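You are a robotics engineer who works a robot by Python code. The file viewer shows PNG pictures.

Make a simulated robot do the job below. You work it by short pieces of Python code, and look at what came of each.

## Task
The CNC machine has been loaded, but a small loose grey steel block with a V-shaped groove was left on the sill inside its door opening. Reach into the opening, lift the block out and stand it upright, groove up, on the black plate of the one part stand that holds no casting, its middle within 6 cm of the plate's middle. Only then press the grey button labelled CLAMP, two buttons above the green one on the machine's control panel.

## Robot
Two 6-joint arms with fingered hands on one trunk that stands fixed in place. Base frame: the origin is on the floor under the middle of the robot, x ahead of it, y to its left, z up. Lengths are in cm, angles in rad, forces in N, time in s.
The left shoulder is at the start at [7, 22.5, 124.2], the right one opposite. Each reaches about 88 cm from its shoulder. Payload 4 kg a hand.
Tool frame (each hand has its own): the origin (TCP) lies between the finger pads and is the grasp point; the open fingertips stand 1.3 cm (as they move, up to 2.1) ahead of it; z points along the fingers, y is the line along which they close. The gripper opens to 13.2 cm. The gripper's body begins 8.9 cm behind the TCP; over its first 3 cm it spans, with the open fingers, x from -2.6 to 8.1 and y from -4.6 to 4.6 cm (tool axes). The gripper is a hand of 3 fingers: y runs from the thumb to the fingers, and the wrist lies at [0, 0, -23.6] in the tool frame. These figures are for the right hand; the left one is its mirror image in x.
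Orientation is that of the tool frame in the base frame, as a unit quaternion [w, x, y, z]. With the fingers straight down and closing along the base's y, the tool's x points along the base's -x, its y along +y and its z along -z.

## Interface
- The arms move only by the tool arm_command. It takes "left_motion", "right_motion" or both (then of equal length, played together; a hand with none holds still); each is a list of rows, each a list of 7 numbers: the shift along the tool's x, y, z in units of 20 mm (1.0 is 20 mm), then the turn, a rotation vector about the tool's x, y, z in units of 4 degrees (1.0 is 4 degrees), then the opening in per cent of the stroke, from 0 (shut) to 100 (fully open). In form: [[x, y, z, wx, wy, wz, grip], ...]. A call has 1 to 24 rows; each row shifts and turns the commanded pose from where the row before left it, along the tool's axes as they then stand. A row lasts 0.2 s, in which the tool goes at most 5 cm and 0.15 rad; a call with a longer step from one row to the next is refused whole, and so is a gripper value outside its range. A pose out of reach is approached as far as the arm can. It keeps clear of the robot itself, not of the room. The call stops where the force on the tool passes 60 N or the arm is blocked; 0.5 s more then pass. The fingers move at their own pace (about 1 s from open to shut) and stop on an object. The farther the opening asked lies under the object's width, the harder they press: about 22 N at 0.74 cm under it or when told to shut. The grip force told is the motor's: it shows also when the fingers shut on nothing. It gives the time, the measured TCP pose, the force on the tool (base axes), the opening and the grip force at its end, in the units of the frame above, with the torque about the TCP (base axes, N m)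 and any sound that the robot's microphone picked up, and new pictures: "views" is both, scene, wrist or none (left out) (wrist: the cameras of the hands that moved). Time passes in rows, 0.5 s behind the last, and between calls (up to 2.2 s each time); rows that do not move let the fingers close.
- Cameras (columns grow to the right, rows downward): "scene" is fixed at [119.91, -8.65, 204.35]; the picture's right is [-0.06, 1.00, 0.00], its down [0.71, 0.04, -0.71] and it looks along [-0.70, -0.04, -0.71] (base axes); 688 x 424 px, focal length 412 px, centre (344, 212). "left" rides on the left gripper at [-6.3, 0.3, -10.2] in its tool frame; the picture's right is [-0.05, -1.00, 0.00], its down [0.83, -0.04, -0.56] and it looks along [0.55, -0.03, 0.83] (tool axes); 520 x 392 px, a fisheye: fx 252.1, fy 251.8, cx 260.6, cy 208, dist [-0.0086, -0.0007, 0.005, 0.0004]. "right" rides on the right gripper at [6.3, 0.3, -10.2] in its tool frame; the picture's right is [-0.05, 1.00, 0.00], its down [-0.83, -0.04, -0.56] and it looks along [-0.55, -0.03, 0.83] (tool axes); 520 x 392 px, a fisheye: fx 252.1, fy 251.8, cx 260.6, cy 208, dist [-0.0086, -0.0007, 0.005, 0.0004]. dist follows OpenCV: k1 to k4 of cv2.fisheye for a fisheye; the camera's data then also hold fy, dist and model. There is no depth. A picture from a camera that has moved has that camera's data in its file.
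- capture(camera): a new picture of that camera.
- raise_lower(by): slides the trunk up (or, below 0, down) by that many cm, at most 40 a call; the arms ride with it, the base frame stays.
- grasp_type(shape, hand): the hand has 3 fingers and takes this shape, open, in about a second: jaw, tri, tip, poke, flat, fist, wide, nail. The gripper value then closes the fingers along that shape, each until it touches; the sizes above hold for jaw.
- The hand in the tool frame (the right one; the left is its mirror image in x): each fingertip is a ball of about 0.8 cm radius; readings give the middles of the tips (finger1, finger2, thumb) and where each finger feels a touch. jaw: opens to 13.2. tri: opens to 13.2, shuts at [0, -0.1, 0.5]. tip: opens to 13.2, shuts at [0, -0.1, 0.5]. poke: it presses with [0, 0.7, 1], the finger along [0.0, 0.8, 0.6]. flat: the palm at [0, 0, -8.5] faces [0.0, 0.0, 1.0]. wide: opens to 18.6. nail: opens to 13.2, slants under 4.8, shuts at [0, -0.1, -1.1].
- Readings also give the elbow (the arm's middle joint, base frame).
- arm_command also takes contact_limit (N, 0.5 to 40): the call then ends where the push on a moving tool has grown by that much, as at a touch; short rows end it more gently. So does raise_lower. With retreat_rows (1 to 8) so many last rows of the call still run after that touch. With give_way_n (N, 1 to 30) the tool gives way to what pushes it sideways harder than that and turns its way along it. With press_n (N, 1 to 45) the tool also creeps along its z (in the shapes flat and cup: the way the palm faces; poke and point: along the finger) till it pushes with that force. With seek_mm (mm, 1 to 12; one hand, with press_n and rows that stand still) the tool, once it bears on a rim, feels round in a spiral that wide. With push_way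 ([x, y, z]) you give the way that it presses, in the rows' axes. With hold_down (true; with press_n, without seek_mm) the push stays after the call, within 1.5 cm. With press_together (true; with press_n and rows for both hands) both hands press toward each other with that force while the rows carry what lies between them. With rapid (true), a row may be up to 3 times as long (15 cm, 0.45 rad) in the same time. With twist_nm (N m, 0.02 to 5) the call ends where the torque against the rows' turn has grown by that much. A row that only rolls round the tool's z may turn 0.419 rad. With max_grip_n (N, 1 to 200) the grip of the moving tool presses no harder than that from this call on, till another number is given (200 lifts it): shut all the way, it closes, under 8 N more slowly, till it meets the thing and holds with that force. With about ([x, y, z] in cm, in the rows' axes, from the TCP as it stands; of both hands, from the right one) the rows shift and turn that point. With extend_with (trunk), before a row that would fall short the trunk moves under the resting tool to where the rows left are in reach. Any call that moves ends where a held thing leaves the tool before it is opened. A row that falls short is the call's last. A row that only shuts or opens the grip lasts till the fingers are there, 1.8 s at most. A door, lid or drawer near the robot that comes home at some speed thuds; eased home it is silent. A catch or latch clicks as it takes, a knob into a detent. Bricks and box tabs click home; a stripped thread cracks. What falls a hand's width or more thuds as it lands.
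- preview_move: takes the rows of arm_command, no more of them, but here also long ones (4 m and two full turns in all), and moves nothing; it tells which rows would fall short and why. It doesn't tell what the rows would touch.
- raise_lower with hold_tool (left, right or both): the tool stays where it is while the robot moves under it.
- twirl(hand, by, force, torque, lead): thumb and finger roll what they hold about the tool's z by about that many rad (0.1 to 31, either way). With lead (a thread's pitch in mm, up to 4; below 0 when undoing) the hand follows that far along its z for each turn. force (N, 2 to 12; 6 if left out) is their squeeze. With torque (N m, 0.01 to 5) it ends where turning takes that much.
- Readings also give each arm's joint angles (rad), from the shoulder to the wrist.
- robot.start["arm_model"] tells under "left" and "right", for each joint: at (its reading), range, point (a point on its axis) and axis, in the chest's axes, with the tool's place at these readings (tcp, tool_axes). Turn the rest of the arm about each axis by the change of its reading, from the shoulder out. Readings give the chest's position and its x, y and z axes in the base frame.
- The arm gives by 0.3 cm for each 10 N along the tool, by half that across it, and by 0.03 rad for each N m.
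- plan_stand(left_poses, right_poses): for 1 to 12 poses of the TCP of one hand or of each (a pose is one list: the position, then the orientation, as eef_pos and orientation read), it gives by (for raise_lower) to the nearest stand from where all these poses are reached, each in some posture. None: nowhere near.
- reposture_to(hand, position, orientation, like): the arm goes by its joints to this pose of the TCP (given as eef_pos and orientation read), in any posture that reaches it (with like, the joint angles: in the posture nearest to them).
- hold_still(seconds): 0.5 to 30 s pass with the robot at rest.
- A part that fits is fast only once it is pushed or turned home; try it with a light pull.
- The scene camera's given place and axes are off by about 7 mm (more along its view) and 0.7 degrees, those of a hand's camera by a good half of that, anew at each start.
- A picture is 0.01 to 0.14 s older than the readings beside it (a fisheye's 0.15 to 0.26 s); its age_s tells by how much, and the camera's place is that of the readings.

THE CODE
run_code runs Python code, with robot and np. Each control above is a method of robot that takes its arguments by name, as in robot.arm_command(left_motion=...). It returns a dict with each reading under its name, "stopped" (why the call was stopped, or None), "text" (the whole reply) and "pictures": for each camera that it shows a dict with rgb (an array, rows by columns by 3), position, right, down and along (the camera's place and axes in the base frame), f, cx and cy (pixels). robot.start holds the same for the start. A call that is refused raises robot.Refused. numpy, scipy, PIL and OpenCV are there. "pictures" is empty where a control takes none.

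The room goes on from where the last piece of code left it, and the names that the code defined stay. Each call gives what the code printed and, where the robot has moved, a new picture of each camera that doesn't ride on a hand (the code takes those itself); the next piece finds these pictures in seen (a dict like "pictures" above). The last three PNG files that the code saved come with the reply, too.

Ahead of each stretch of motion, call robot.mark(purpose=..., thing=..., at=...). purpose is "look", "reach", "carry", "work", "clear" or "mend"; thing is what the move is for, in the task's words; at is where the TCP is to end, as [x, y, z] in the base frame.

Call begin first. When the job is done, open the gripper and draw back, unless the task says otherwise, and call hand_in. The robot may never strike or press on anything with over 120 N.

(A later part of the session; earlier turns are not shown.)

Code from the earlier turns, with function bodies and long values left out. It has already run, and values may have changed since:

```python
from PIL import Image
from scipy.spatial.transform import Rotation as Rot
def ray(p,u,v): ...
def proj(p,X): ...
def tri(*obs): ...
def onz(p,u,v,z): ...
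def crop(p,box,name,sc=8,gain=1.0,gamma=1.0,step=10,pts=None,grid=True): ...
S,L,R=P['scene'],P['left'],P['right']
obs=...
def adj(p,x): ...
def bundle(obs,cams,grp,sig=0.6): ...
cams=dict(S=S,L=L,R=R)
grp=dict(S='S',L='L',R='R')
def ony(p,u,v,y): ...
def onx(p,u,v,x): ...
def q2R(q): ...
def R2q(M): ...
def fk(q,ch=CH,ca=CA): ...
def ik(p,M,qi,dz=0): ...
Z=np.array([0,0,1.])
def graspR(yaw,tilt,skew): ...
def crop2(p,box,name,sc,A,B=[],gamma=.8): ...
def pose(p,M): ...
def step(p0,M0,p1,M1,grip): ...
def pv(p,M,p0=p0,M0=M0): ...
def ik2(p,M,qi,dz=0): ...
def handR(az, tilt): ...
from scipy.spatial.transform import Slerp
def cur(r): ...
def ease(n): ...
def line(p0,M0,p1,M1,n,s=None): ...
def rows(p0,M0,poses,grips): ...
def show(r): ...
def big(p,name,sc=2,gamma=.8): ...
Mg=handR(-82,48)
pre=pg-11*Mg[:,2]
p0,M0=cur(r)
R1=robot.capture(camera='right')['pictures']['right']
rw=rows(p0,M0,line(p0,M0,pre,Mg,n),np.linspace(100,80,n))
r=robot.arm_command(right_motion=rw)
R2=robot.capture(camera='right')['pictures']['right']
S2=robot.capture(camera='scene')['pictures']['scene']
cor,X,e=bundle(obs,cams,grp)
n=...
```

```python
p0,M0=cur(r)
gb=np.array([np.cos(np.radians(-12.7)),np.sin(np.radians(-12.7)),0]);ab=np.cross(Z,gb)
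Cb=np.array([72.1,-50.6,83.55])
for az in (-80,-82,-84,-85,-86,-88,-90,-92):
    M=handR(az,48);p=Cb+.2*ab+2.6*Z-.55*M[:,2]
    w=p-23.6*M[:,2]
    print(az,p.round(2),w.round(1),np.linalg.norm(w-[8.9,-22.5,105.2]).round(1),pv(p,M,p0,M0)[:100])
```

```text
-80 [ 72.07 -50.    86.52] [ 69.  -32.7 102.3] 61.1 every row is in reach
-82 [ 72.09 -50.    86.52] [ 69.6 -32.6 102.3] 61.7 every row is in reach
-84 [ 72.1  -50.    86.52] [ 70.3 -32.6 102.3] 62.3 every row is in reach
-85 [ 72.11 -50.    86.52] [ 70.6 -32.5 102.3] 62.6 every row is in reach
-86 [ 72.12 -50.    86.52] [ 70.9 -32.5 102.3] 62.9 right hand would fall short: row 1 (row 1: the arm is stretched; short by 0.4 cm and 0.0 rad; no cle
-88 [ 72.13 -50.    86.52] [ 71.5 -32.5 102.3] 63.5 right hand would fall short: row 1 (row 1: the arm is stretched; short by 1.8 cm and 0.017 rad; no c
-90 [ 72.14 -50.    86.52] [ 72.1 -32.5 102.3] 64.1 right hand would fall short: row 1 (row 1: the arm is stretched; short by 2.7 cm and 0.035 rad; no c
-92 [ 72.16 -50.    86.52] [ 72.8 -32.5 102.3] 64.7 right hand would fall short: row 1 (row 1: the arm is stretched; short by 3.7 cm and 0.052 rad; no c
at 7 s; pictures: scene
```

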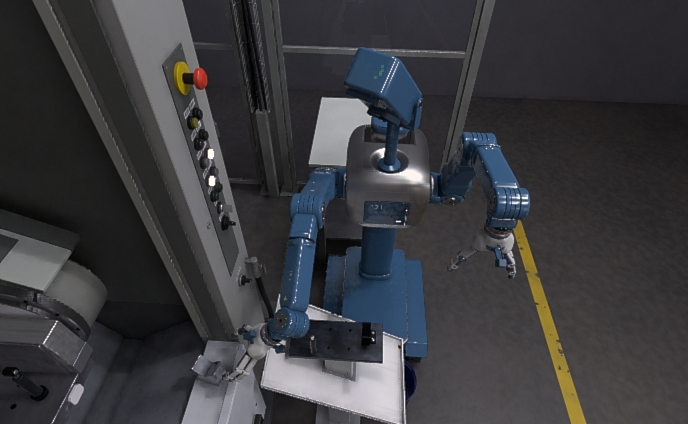

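```python
Mg=handR(-84,48);pg=Cb+.2*ab+2.6*Z-.55*Mg[:,2]
robot.mark(purpose='reach',thing='grey steel block with the V-shaped groove',at=[float(v) for v in pg])
n=9
rw=rows(p0,M0,line(p0,M0,pg,Mg,n),np.linspace(79,68,n))
r=robot.arm_command(right_motion=rw);show(r)
R3=robot.capture(camera='right')['pictures']['right']
S3=robot.capture(camera='scene')['pictures']['scene']
big(R3,'b.png');crop(S3,(170,300,300,424),'c.png',sc=7,gamma=.8,grid=False)
p0,M0=cur(r)
for t in r['right_fingertips']:
    w=p0+M0@np.array(t)-Cb;print('g,a,h',(w@gb).round(2),(w@ab).round(2),w[2].round(2))
```

```text
n 9 max step cm 1.76 rad 0.005
stopped None
time_s 9.6
right_eef_pos [72.07, -49.84, 86.56]
right_orientation [0.297, 0.61, 0.681, -0.274]
right_contact_force [0.0, 0.2, -0.3]
right_ft_torque [0.02, -0.03, 0.01]
right_opening 8.57
right_gripper_force 0.1
right_fingertips [[1.15, 4.9, 0.66], [-1.22, 4.93, 0.58], [0.01, -4.92, 0.48]]
right_joint angles [1.885, 0.169, 0.0, 0.674, -0.963, -1.145, 0.127]
right_elbow [38.08, -28.03, 112.41]
chest position [1.97, 0.01, 105.21]
chest axes [[0.9998, 0.0, -0.0192], [0.0, 1.0, 0.0], [0.0192, 0.0, 0.9998]]
[]
g,a,h 4.34 2.57 1.66
g,a,h 4.88 1.13 3.47
g,a,h -4.75 -1.18 2.73
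at 10 s; pictures: scene, b.png, c.png
```

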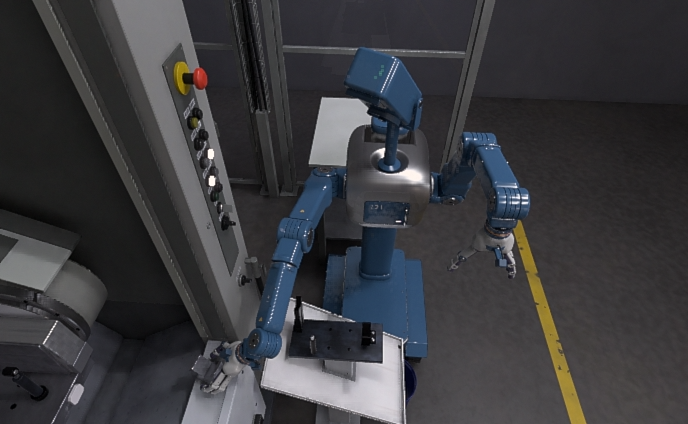

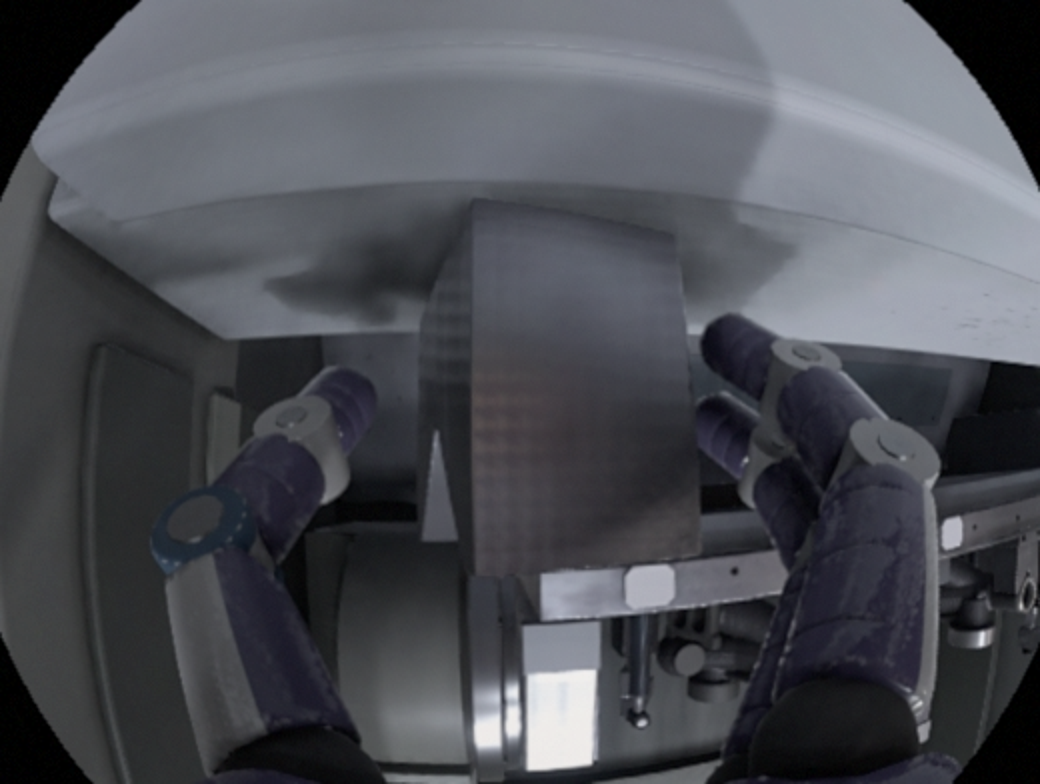

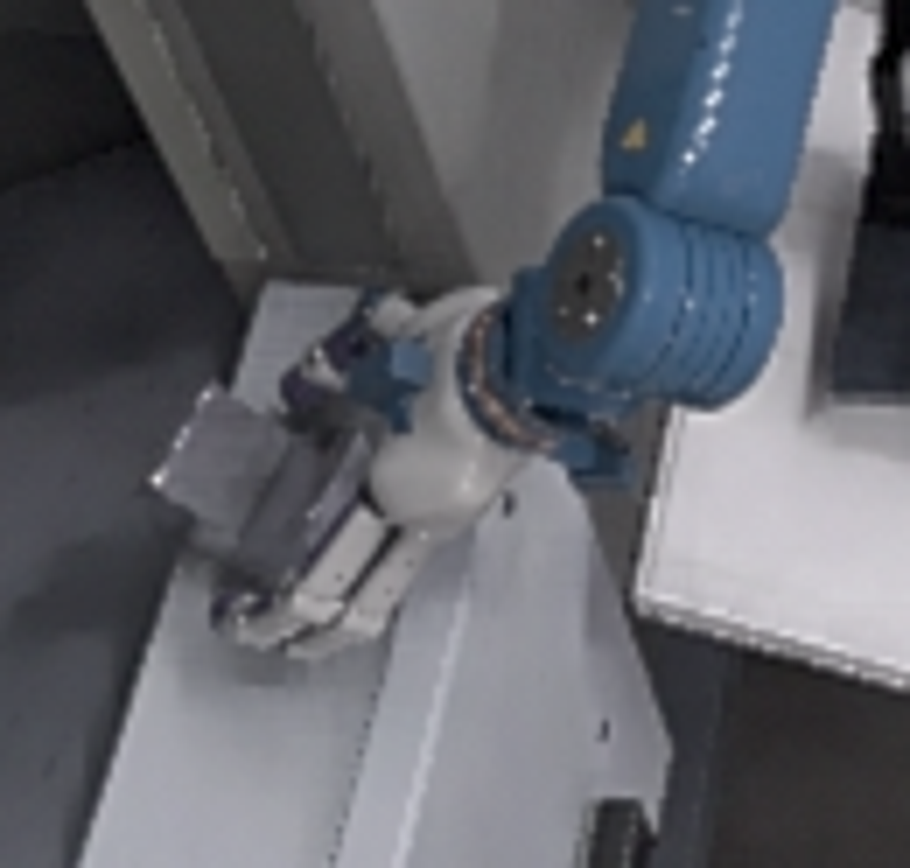

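```python
robot.mark(purpose='reach',thing='grey steel block with the V-shaped groove',at=[float(v) for v in pg])
r=robot.arm_command(right_motion=[[0,0,0,0,0,0,0],[0,0,0,0,0,0,0]]);print(r['text'])
R4=robot.capture(camera='right')['pictures']['right']
S4=robot.capture(camera='scene')['pictures']['scene']
big(R4,'b.png');crop(S4,(170,300,300,424),'c.png',sc=7,gamma=.8,grid=False)
```

```text
time_s: 12.1
left_eef_pos: [54.84, 22.53, 118.84]
left_orientation: [-0.002, -0.001, 1.0, 0.0]
left_contact_force: [-0.9, 0.0, 0.2]
left_mean force: [0.08, 0.09, -0.13]
left_ft_torque: [0.01, 0.01, 0.03]
left_opening: 13.2
left_gripper_force: 0.1
left_shape: jaw
left_fingertips: [[-1.27, 7.43, 0.46], [1.15, 7.41, 0.52], [0.06, -7.51, 0.4]]
left_joint angles: [2.763, 0.0, 0.0, 0.986, 0.0, -1.761, 1.571]
left_elbow: [21.73, 22.57, 133.76]
right_eef_pos: [72.12, -49.97, 86.42]
right_orientation: [0.297, 0.611, 0.68, -0.276]
right_contact_force: [3.0, -1.6, 1.2]
right_mean force: [0.12, -0.19, 0.02]
right_ft_torque: [0.0, -0.08, -0.12]
right_opening: 4.41
right_gripper_force: 22.4
right_shape: jaw
right_fingertips: [[1.16, 3.3, 0.5], [-1.13, 2.67, 0.53], [-0.01, -3.14, 0.47]]
right_touch: [[1.38, 2.79, 0.44], [-0.99, 2.22, 0.47], [-0.12, -2.55, 0.54]]
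right_joint angles: [1.885, 0.171, 0.0, 0.674, -0.963, -1.147, 0.131]
right_elbow: [38.23, -28.11, 112.23]
right joints allow a turn about the tool's z of: [3.142, -2.967]
trunk travel left (down, up): [-58.5, 25.5]
chest position: [1.96, -0.0, 105.21]
chest axes: [[0.9998, 0.0, -0.0192], [0.0, 1.0, 0.0001], [0.0192, -0.0001, 0.9998]]
at 12 s; pictures: scene, b.png, c.png
```

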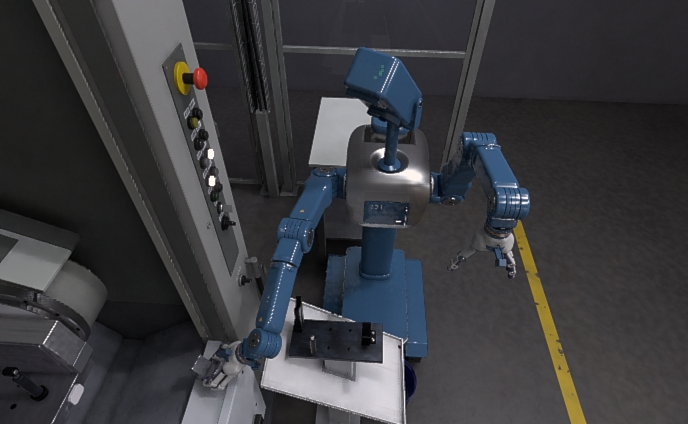

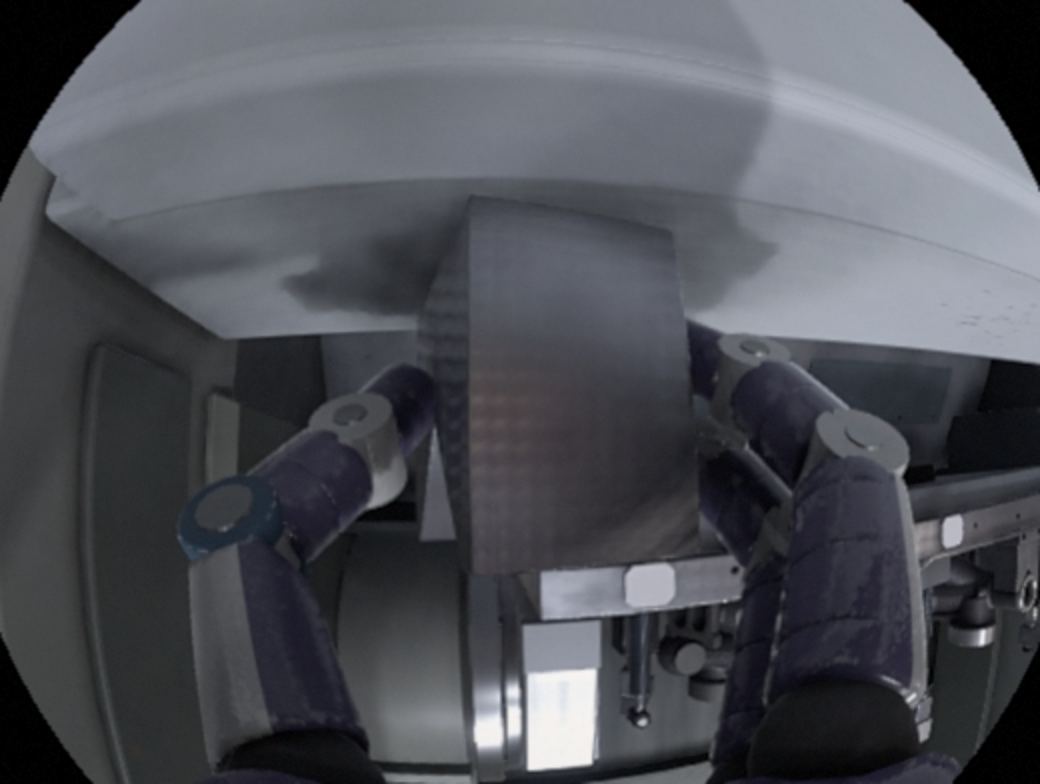

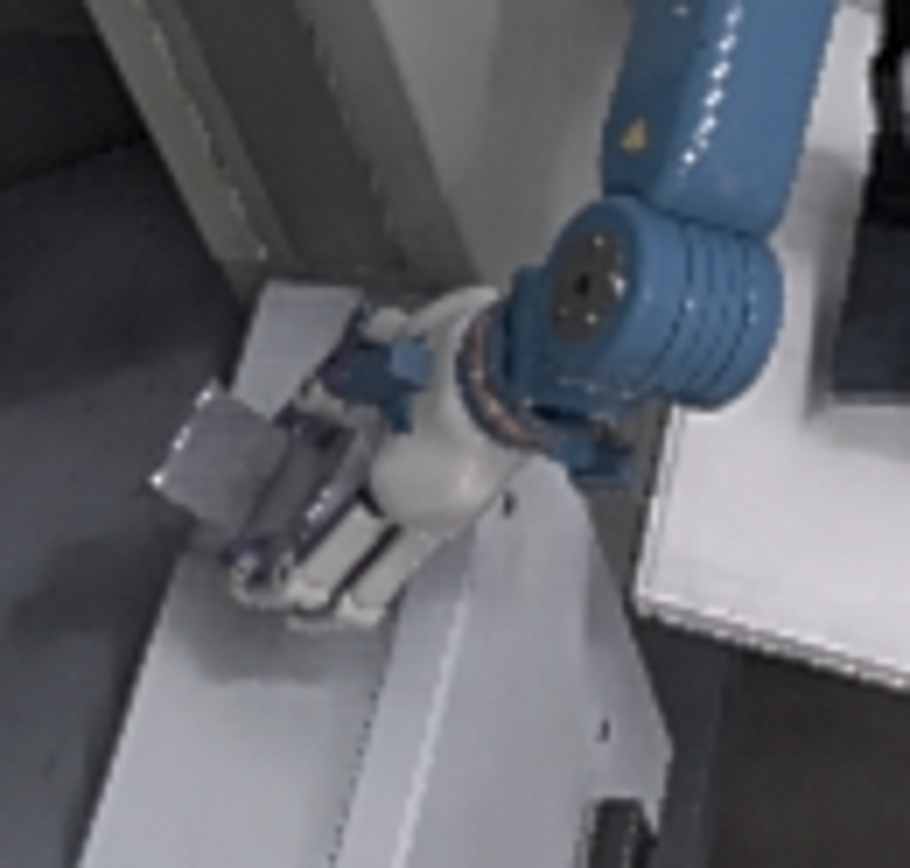

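```python
pG,MG=cur(r)
p0,M0=cur(r)
p1=p0+[-.3,.6,3.0]
robot.mark(purpose='carry',thing='grey steel block with the V-shaped groove',at=[51.6,-15.5,73.8])
rw=rows(p0,M0,line(p0,M0,p1,M0,5),0)
r=robot.arm_command(right_motion=rw);show(r)
R5=robot.capture(camera='right')['pictures']['right']
S5=robot.capture(camera='scene')['pictures']['scene']
big(R5,'b.png');crop(S5,(170,300,300,424),'c.png',sc=7,gamma=.8,grid=False)
```

```text
n 5 max step cm 0.91 rad 0.0
stopped stopped in row 5 (right hand): the held thing left the tool; the commanded pose is now the measured one
time_s 13.7
right_eef_pos [72.14, -49.37, 89.46]
right_orientation [0.302, 0.61, 0.679, -0.274]
right_contact_force [4.5, 0.4, 3.9]
right_ft_torque [0.02, -0.09, -0.04]
right_opening 1.05
right_gripper_force 21.8
right_fingertips [[1.13, 0.95, 0.2], [-1.21, 0.38, 0.11], [0.02, -0.09, -0.34]]
right_joint angles [1.962, 0.162, 0.0, 0.733, -0.974, -1.161, 0.131]
right_elbow [37.79, -27.62, 114.45]
chest position [2.2, 0.01, 105.31]
chest axes [[0.9998, 0.0, -0.0198], [0.0, 1.0, -0.0002], [0.0198, 0.0002, 0.9998]]
['right_touch: [[1.46, 0.57, 0.04], -, -]']
at 14 s; pictures: scene, b.png, c.png
```

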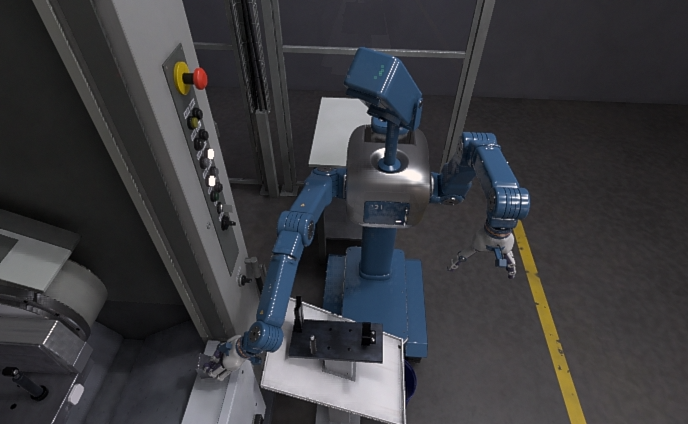

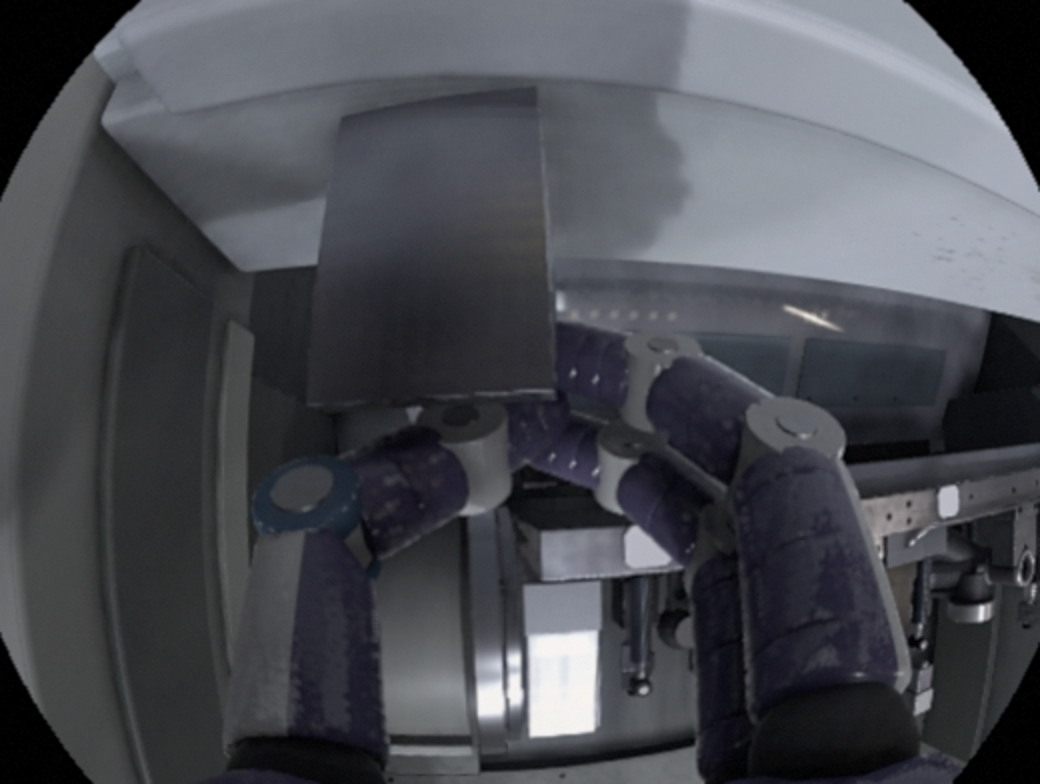

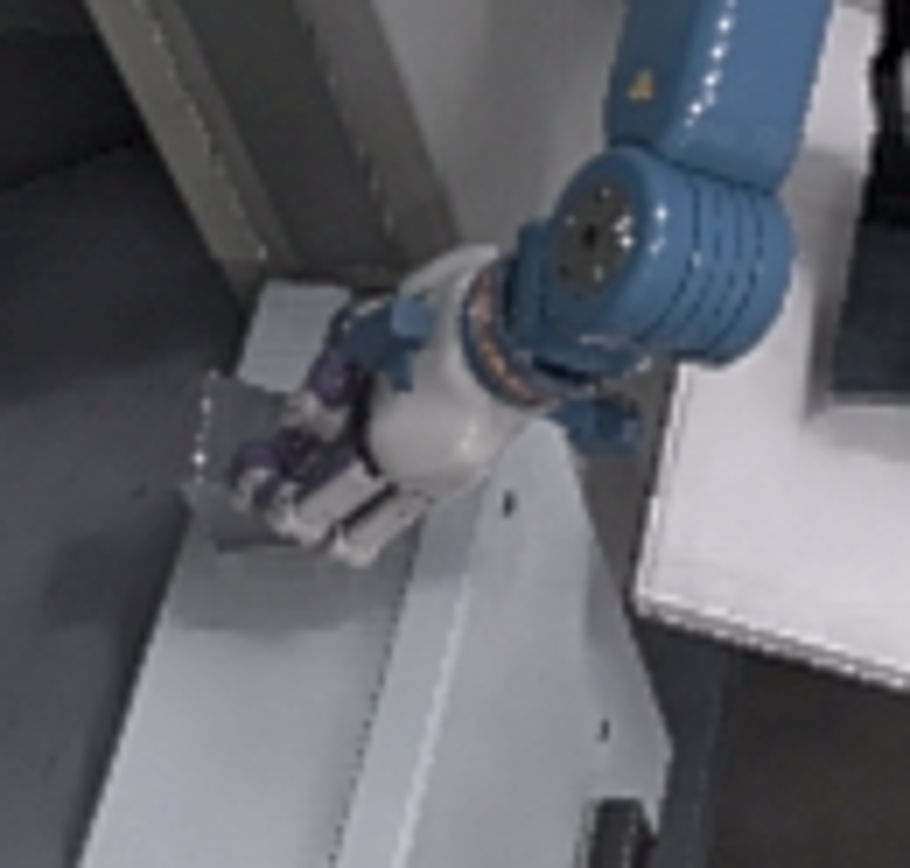

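```python
print(r['text'])
R5=robot.capture(camera='right')['pictures']['right']
crop(R5,(140,30,300,220),'a.png',sc=6,gamma=.7)
crop(R3,(195,85,365,300),'b.png',sc=5,gamma=.7)
crop(S5,(185,340,245,395),'c.png',sc=14,gamma=.8)
```

```text
time_s: 13.7
left_eef_pos: [54.86, 22.52, 118.84]
left_orientation: [-0.002, -0.001, 1.0, 0.0]
left_contact_force: [-0.2, 0.3, 0.0]
left_ft_torque: [0.02, 0.02, -0.04]
left_opening: 13.2
left_gripper_force: 0.1
left_shape: jaw
left_fingertips: [[-1.27, 7.43, 0.46], [1.15, 7.41, 0.52], [0.06, -7.51, 0.4]]
left_joint angles: [2.763, 0.0, 0.0, 0.988, 0.0, -1.761, 1.571]
left_elbow: [21.65, 22.44, 134.25]
right_eef_pos: [72.14, -49.37, 89.46]
right_orientation: [0.302, 0.61, 0.679, -0.274]
right_contact_force: [4.5, 0.4, 3.9]
right_ft_torque: [0.02, -0.09, -0.04]
right_opening: 1.05
right_gripper_force: 21.8
right_shape: jaw
right_fingertips: [[1.13, 0.95, 0.2], [-1.21, 0.38, 0.11], [0.02, -0.09, -0.34]]
right_touch: [[1.46, 0.57, 0.04], -, -]
right_joint angles: [1.962, 0.162, 0.0, 0.733, -0.974, -1.161, 0.131]
right_elbow: [37.79, -27.62, 114.45]
right joints allow a turn about the tool's z of: [2.967, -2.967]
trunk travel left (down, up): [-58.6, 25.4]
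chest position: [2.2, 0.01, 105.31]
chest axes: [[0.9998, 0.0, -0.0198], [0.0, 1.0, -0.0002], [0.0198, 0.0002, 0.9998]]
stopped in row 5 (right hand): the held thing left the tool; the commanded pose is now the measured one
at 14 s; pictures: a.png, b.png, c.png
```

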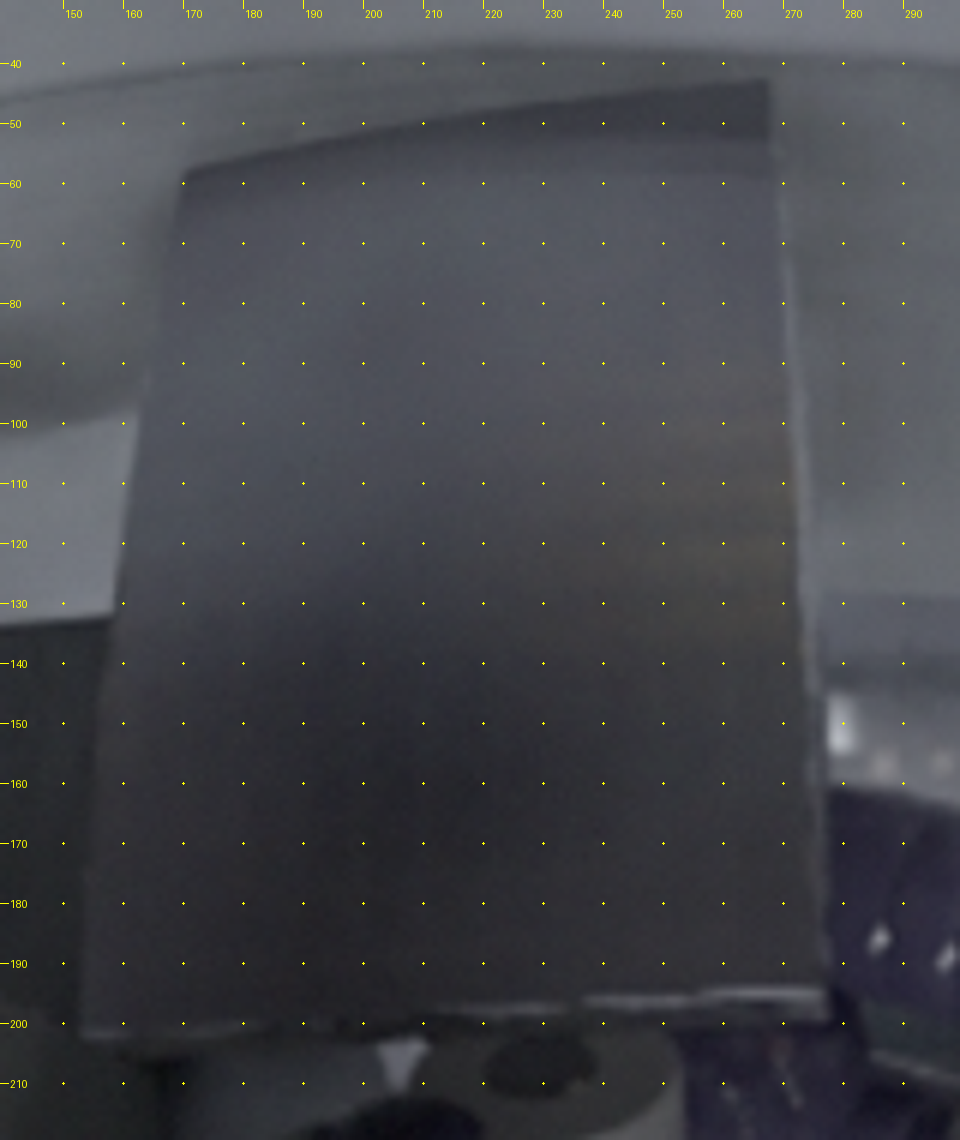

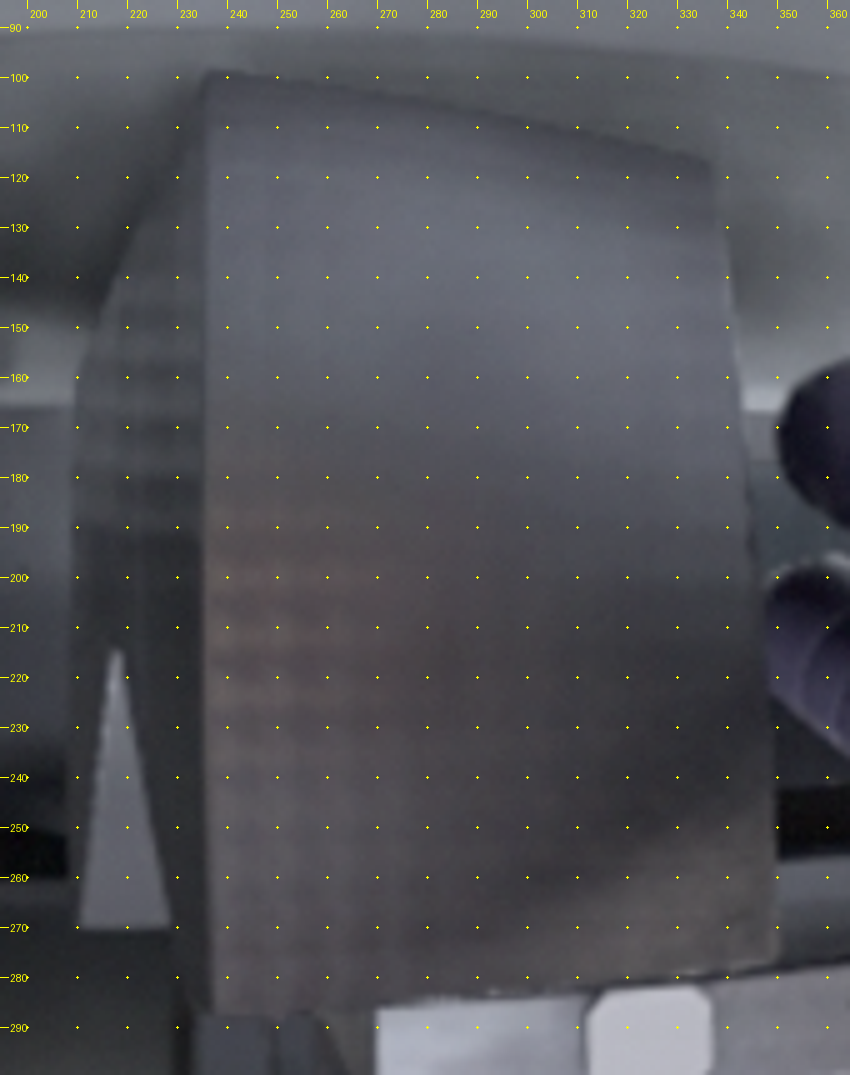

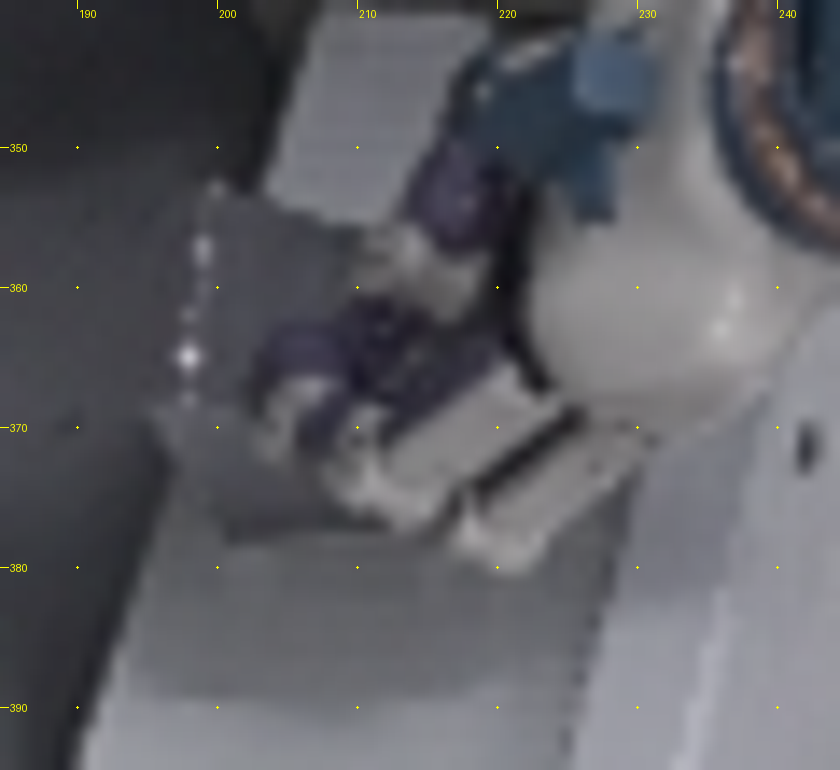

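```python
obs['k_b+s']['R3']=(235.5,98.5);obs['k_b+l']['R3']=(337,116.5);obs['k_t+s']['R3']=(237.5,287.5);obs['k_t+l']['R3']=(350.5,277)
obs['k_b-s']['R3']=(209.5,161);obs['k_v']['R3']=(217.8,213.5)
cams.update(R3=R3);grp.update(R3='R')
cor,X,e=bundle(obs,cams,grp)
print(e);print({g:(c[:3].round(2),np.degrees(c[3:]).round(2)) for g,c in cor.items()})
for n,x in X.items():
    if n[0] in 'kh' or n[:2]=='p_': print(n,x.round(2))
Sa=adj(S,cor['S']);R5a=adj(R5,cor['R'])
zs=(X['k_b+s'][2]+X['k_b+l'][2])/2;zt=(X['k_t+s'][2]+X['k_t+l'][2])/2
b1=onz(R5a,170.3,57.7,zs);b2=onz(R5a,267.5,42.5,zs);print(b1,b2,np.linalg.norm(b2-b1),np.degrees(np.arctan2(*(b2-b1)[1::-1])))
print('top',onz(Sa,199.7,352.5,zt),onz(Sa,197.5,368.5,zt),'bot',onz(Sa,200.5,378,zs))
for b,uv in ((b1,(153,202)),(b2,(277,194.5))): print(proj(R5a,[b[0],b[1],zt]),uv)
```

```text
0.3326239846061642
{'L': (array([ 0.07,  0.08, -0.12]), array([0.04, 0.04, 0.22])), 'R': (array([-0.65,  0.06,  0.04]), array([-0.04,  1.09,  0.03])), 'S': (array([0.04, 0.12, 0.35]), array([-0.57,  0.12, -0.4 ]))}
hA [ 48.26 -17.49  71.13]
hB [ 48.23 -10.51  71.22]
hC [ 55.17 -17.48  71.16]
hD [ 55.18 -10.58  71.22]
p_sl [44.71  0.95 70.99]
p_ll [58.67  1.05 70.71]
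p_ls [ 58.64 -30.73  70.71]
k_t-s [ 68.9  -52.77  90.46]
k_t-l [ 73.33 -53.78  90.54]
k_t+s [ 70.68 -46.53  90.15]
k_t+l [ 75.02 -47.39  90.21]
k_b+s [ 70.72 -46.38  83.44]
k_b+l [ 75.04 -47.31  83.52]
hole [ 69.97 -41.67  82.55]
k_b-s [ 68.98 -53.88  83.28]
k_v [ 69.83 -50.04  87.24]
[ 67.38 -46.39  83.48] [ 71.72 -45.59  83.48] 4.413116812412745 10.444195475355803
top [ 68.53 -53.05  90.18] [ 73.2  -52.21  90.18] bot [ 73.18 -53.01  83.48]
[154.13342256 202.51855076] (153, 202)
[277.74707237 194.96907468] (277, 194.5)
at 14 s; pictures: none, as the robot has not moved
```

```python
Tc=dict(position=np.array([6.3,.3,-10.2]),right=np.array([-.05,1,0.]),down=np.array([-.83,-.04,-.56]),along=np.array([-.55,-.03,.83]),f=252.1,fy=251.8,cx=260.6,cy=208,dist=R['dist'],model='fisheye')
p0,M0=cur(r)
for k in ('right','down','along'): Tc[k]=M0.T@R5['rgb' and k]
Tc['position']=M0.T@(R5['position']-p0)
Tca=adj(Tc,cor['R']);print(Tc['position'],Tca['position'])
for nme,pp in (('10.6',[(125,210),(92,262),(413,178),(451,224)]),('8.6',[(146,207),(98,260),(403,176),(448,222)]),('4.4',[(175,207),(111,253),(377,173),(432,218)])):
    print(nme,[onx(Tca,u,v,x) for (u,v),x in zip(pp,(1.0,1.1,2.1,2.2))])
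yaw=10.4
gb=np.array([np.cos(np.radians(yaw)),np.sin(np.radians(yaw)),0]);ab=np.cross(Z,gb)
Cb=(b1+b2)/2-3.67*ab;print(Cb)
for tilt in (42,45,48):
    M=handR(-90+yaw,tilt);p=Cb+2.15*Z-.5*M[:,2]
    print(tilt,p.round(2),[(p+M@np.array(k)).round(1) for k in ([0,-8.2,-4],[0,-7.2,-2],[0,-5,-10],[8.1,0,-8.9],[0,0,-23.6])],pv(p,M,p0,M0))
```

```text
[  6.23983457   0.12749101 -10.30811867] [  6.19711392  -0.52351159 -10.30802742]
10.6 [array([ 1.  , -6.39, -2.22]), array([ 1.1 , -6.26, -5.46]), array([ 2.1 ,  5.53, -2.49]), array([ 2.2 ,  5.14, -5.64])]
8.6 [array([ 1.  , -5.39, -2.07]), array([ 1.1 , -6.05, -5.35]), array([ 2.1 ,  5.12, -2.32]), array([ 2.2 ,  5.08, -5.53])]
4.4 [array([ 1.  , -4.03, -2.18]), array([ 1.1 , -5.66, -4.99]), array([ 2.1 ,  4.02, -2.06]), array([ 2.2 ,  4.57, -5.27])]
[ 70.21250526 -49.5997073   83.48      ]
42 [ 70.15 -49.27  86.  ] [array([ 61.6, -48.1,  89. ]), array([ 62.8, -49.3,  87.5]), array([ 64. , -43.6,  93.4]), array([ 68. , -37.5,  87.2]), array([ 67.3, -33.7, 103.5])] every row is in reach
45 [ 70.15 -49.25  85.98] [array([ 61.6, -48. ,  88.8]), array([ 62.8, -49.2,  87.4]), array([ 64. , -43.2,  93.1]), array([ 68. , -37.4,  86.5]), array([ 67.1, -32.8, 102.7])] every row is in reach
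48 [ 70.15 -49.23  85.96] [array([ 61.5, -47.8,  88.6]), array([ 62.8, -49.1,  87.3]), array([ 63.9, -42.8,  92.7]), array([ 68. , -37.4,  85.9]), array([ 67. , -32. , 101.8])] every row is in reach
at 14 s; pictures: scene
```

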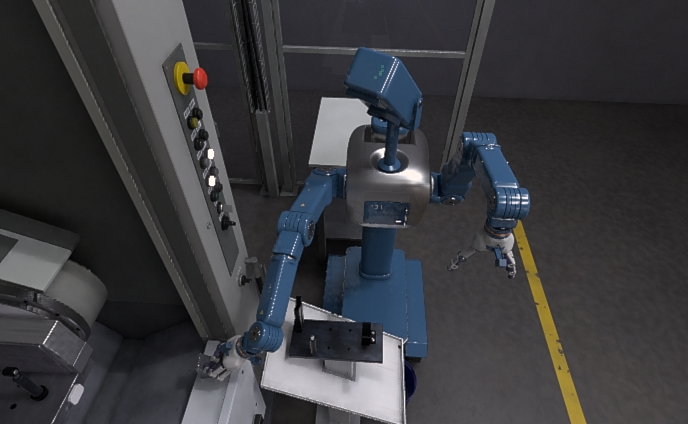

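```python
Mg=handR(-90+yaw,46);pg=Cb+2.12*Z-.5*Mg[:,2]+.1*gb
robot.mark(purpose='mend',thing='grey steel block with the V-shaped groove',at=[float(v) for v in pg])
p0,M0=cur(r)
n=7;s=ease(n);ctl=np.array([pg[0],pg[1],p0[2]])
sl=Slerp([0,1],Rot.from_matrix([M0,Mg]))
poses=[(p0,M0)]+[((1-t)**2*p0+2*t*(1-t)*ctl+t*t*pg,sl(min(t,1)).as_matrix()) for t in s]
rw=rows(p0,M0,poses,[62,62,62,62,60,58,56,54])
r=robot.arm_command(right_motion=rw);show(r)
R6=robot.capture(camera='right')['pictures']['right']
S6=robot.capture(camera='scene')['pictures']['scene']
big(R6,'b.png');crop(S6,(170,300,300,424),'c.png',sc=7,gamma=.8,grid=False)
p0,M0=cur(r)
for t in r['right_fingertips']:
    w=p0+M0@np.array(t)-Cb;print('g,a,h',(w@gb).round(2),(w@ab).round(2),w[2].round(2))
```

```text
n 8 max step cm 0.99 rad 0.018
stopped None
time_s 17.4
right_eef_pos [69.98, -49.26, 85.83]
right_orientation [0.301, 0.588, 0.708, -0.251]
right_contact_force [0.0, 0.4, 0.4]
right_ft_torque [-0.01, -0.01, 0.02]
right_opening 7.1
right_gripper_force 0.1
right_fingertips [[1.2, 4.29, 0.6], [-1.22, 4.39, 0.48], [0.03, -4.44, 0.39]]
right_joint angles [2.054, 0.195, 0.0, 1.021, -1.073, -0.986, 0.251]
right_elbow [36.16, -29.01, 117.18]
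chest position [2.04, -0.07, 105.17]
chest axes [[0.9998, 0.0, -0.0192], [0.0, 1.0, 0.0], [0.0192, 0.0, 0.9998]]
[]
g,a,h 4.12 0.79 1.06
g,a,h 4.23 -0.8 2.89
g,a,h -4.61 0.1 2.06
at 17 s; pictures: scene, b.png, c.png
```

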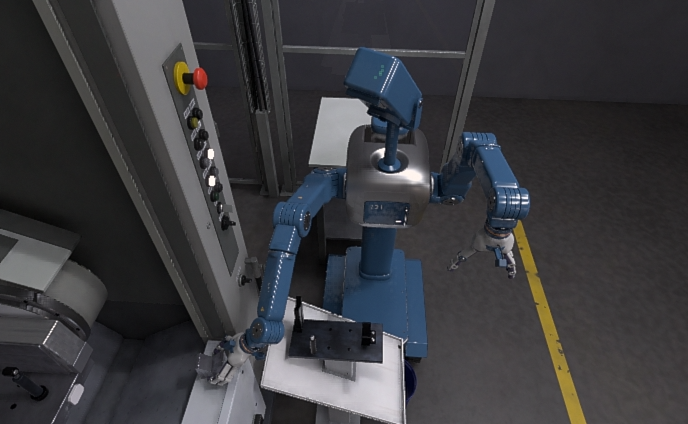

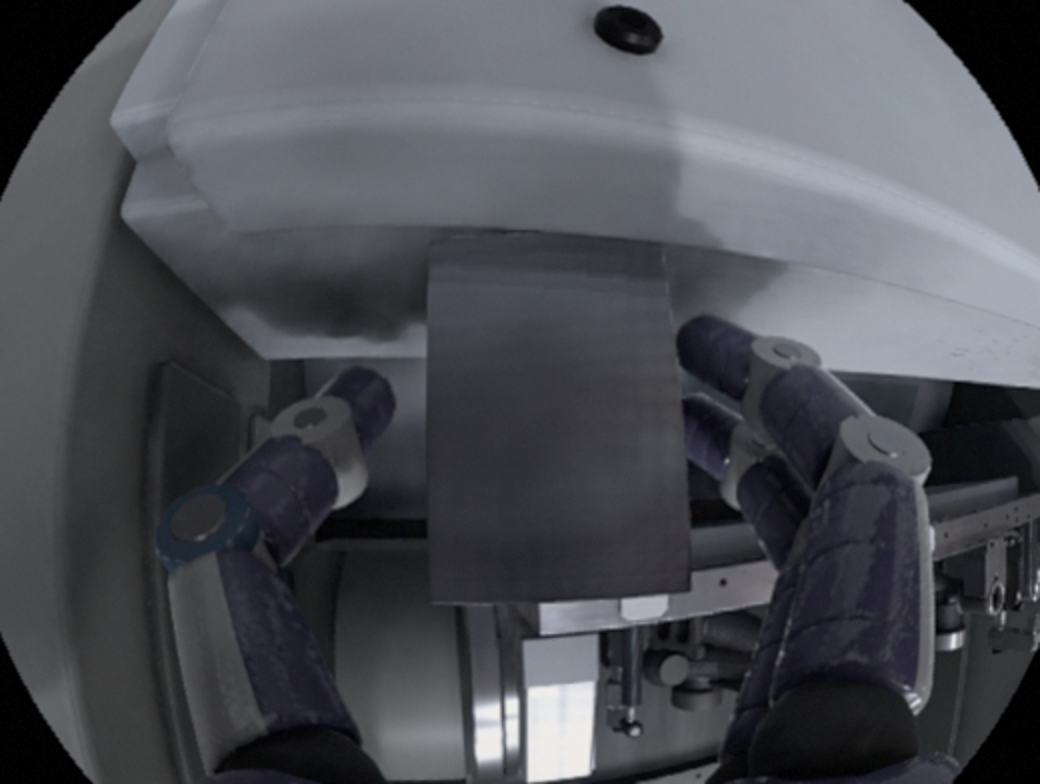

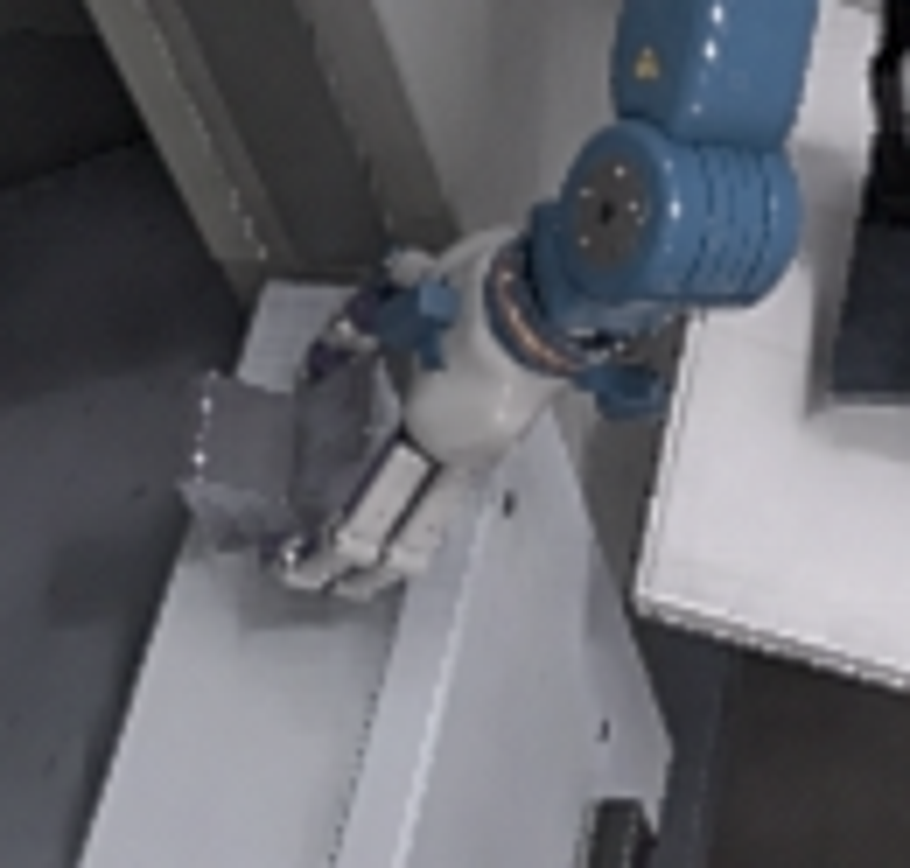

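```python
R6a=adj(R6,cor['R'])
print([proj(R6a,[b[0],b[1],z]).round(1) for b in (b1,b2) for z in (zs,zt)])
robot.mark(purpose='mend',thing='grey steel block with the V-shaped groove',at=[float(v) for v in pg])
r=robot.arm_command(right_motion=[[0,0,0,0,0,0,0],[0,0,0,0,0,0,0]],max_grip_n=200);show(r);print(r.get('right_mean force'))
R7=robot.capture(camera='right')['pictures']['right']
pG,MG=cur(r)
big(R7,'a.png')
```

```text
[array([213.8, 123.5]), array([215.9, 304.7]), array([326.8, 119.6]), array([343.4, 297.4])]
stopped None
time_s 19.3
right_eef_pos [70.02, -49.27, 85.8]
right_orientation [0.301, 0.588, 0.708, -0.251]
right_contact_force [1.0, -1.4, 0.2]
right_ft_torque [0.07, 0.0, 0.03]
right_opening 4.07
right_gripper_force 22.5
right_fingertips [[1.24, 3.0, 0.53], [-1.24, 3.02, 0.45], [0.01, -2.71, 0.41]]
right_joint angles [2.054, 0.195, 0.0, 1.019, -1.072, -0.984, 0.251]
right_elbow [36.16, -29.01, 117.18]
chest position [2.06, -0.08, 105.17]
chest axes [[0.9998, 0.0, -0.0194], [0.0, 1.0, 0.0001], [0.0194, -0.0001, 0.9998]]
['right_touch: [[1.2, 2.42, 0.49], [-1.23, 2.52, 0.45], [-0.01, -2.13, 0.39]]']
[0.64, 0.19, 0.39]
at 19 s; pictures: scene, a.png
```

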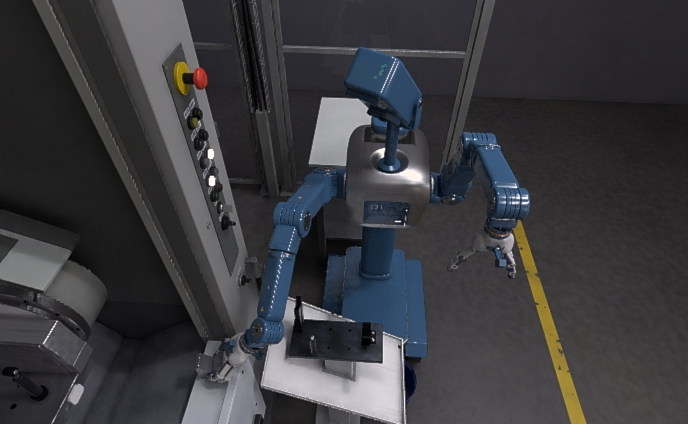

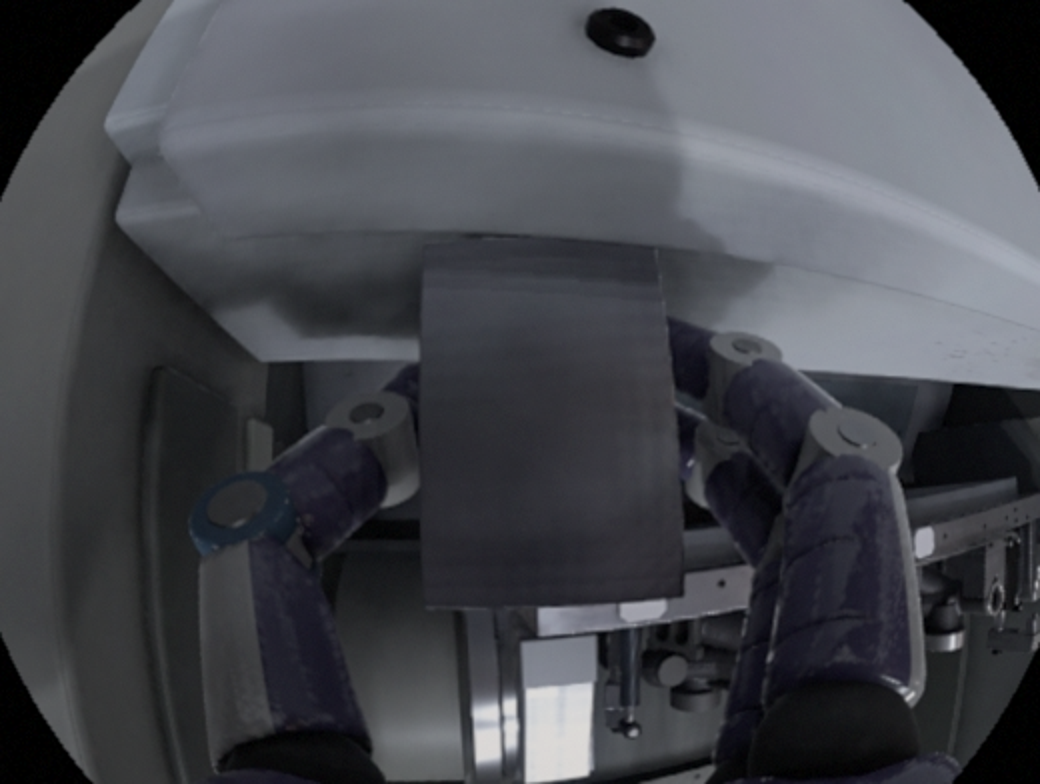

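```python
robot.mark(purpose='carry',thing='grey steel block with the V-shaped groove',at=[51.6,-15.5,73.3])
p0,M0=cur(r)
poses=line(p0,M0,p0+[0,0,1.0],M0,5);poses+=[poses[-1]]*3
r=robot.arm_command(right_motion=rows(p0,M0,poses,0));show(r);print(r.get('right_mean force'))
R8=robot.capture(camera='right')['pictures']['right']
big(R8,'a.png')
```

```text
n 8 max step cm 0.3 rad 0.0
stopped None
time_s 21.0
right_eef_pos [70.13, -49.39, 86.26]
right_orientation [0.299, 0.589, 0.71, -0.245]
right_contact_force [-0.6, 0.3, -13.2]
right_ft_torque [0.11, 0.0, -0.05]
right_opening 4.04
right_gripper_force 22.3
right_fingertips [[1.24, 3.0, 0.53], [-1.24, 3.02, 0.45], [0.01, -2.71, 0.41]]
right_joint angles [2.075, 0.201, 0.0, 1.035, -1.07, -0.981, 0.244]
right_elbow [36.04, -28.53, 118.15]
chest position [2.25, -0.22, 105.2]
chest axes [[0.9998, 0.0, -0.0213], [0.0, 1.0, 0.0015], [0.0213, -0.0015, 0.9998]]
['right_touch: [[1.22, 2.51, 0.45], [-1.23, 2.54, 0.48], [0.03, -2.14, 0.35]]']
[-0.08, -0.01, -14.29]
at 21 s; pictures: scene, a.png
```

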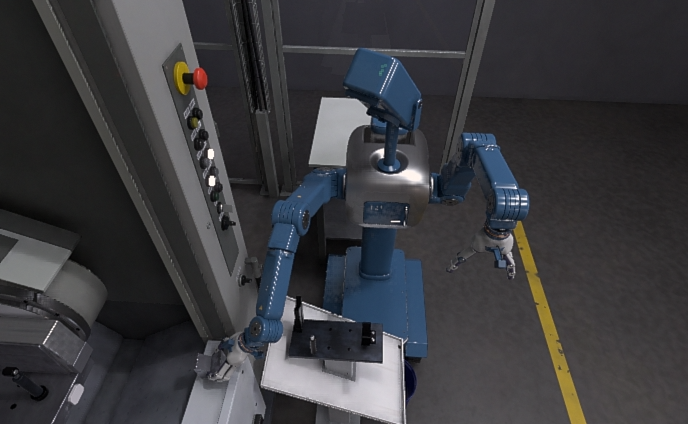

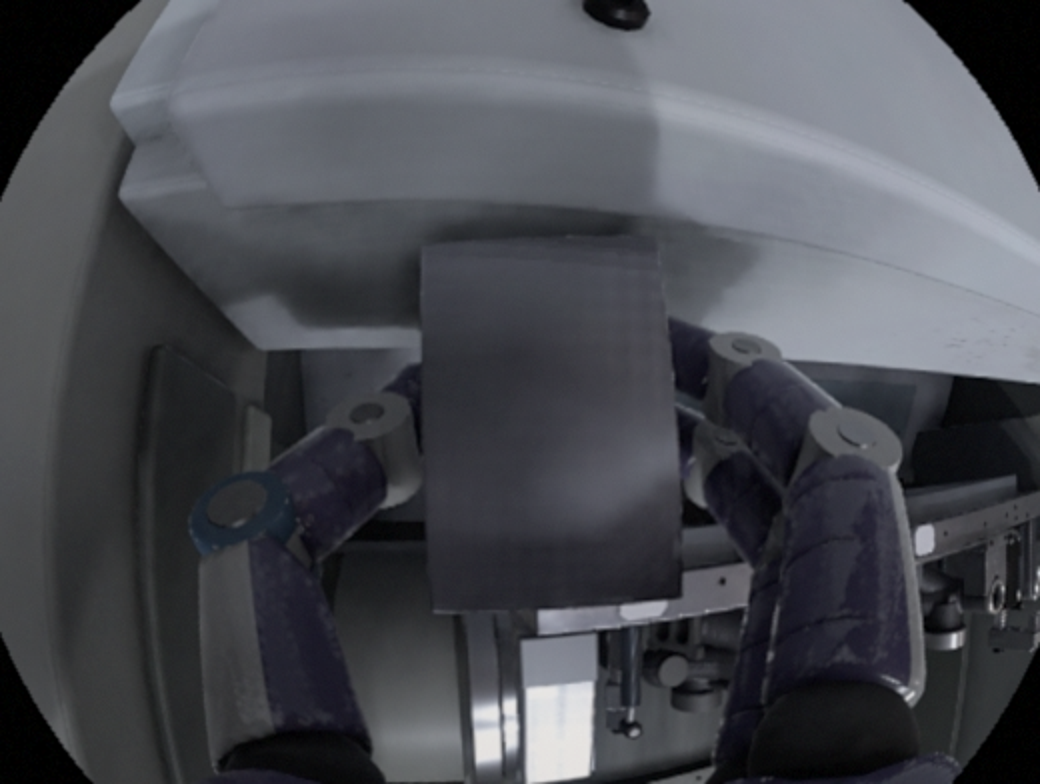

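```python
p0,M0=cur(r)
poses=line(p0,M0,p0+[-.2,.8,2.2],M0,7)
r=robot.arm_command(right_motion=rows(p0,M0,poses,0));show(r)
R9=robot.capture(camera='right')['pictures']['right']
def strip(ps,box,name,sc=4):
    ims=[]
    for p in ps:
        crop(p,box,name,sc=sc,gamma=.7);ims.append(Image.open(name).copy())
    o=Image.new('RGB',(sum(i.width for i in ims),ims[0].height));x=0
    for i in ims:o.paste(i,(x,0));x+=i.width
    o.save(name)
strip([R7,R8,R9],(200,105,355,320),'a.png',sc=3)
```

```text
n 7 max step cm 0.5 rad 0.0
stopped None
time_s 23.6
right_eef_pos [69.65, -48.39, 89.04]
right_orientation [0.299, 0.589, 0.71, -0.245]
right_contact_force [-0.6, 0.1, -13.8]
right_ft_torque [0.11, 0.02, 0.02]
right_opening 4.04
right_gripper_force 22.3
right_fingertips [[1.24, 3.0, 0.53], [-1.18, 3.03, 0.7], [0.01, -2.71, 0.41]]
right_joint angles [2.14, 0.185, 0.0, 1.075, -1.054, -1.009, 0.232]
right_elbow [35.27, -28.61, 119.98]
chest position [2.24, -0.2, 105.2]
chest axes [[0.9998, 0.0, -0.0213], [0.0, 1.0, 0.0013], [0.0213, -0.0013, 0.9998]]
['right_touch: [[1.23, 2.52, 0.46], [-1.24, 2.56, 0.51], [-0.03, -2.03, 0.37]]']
at 24 s; pictures: scene, a.png
```

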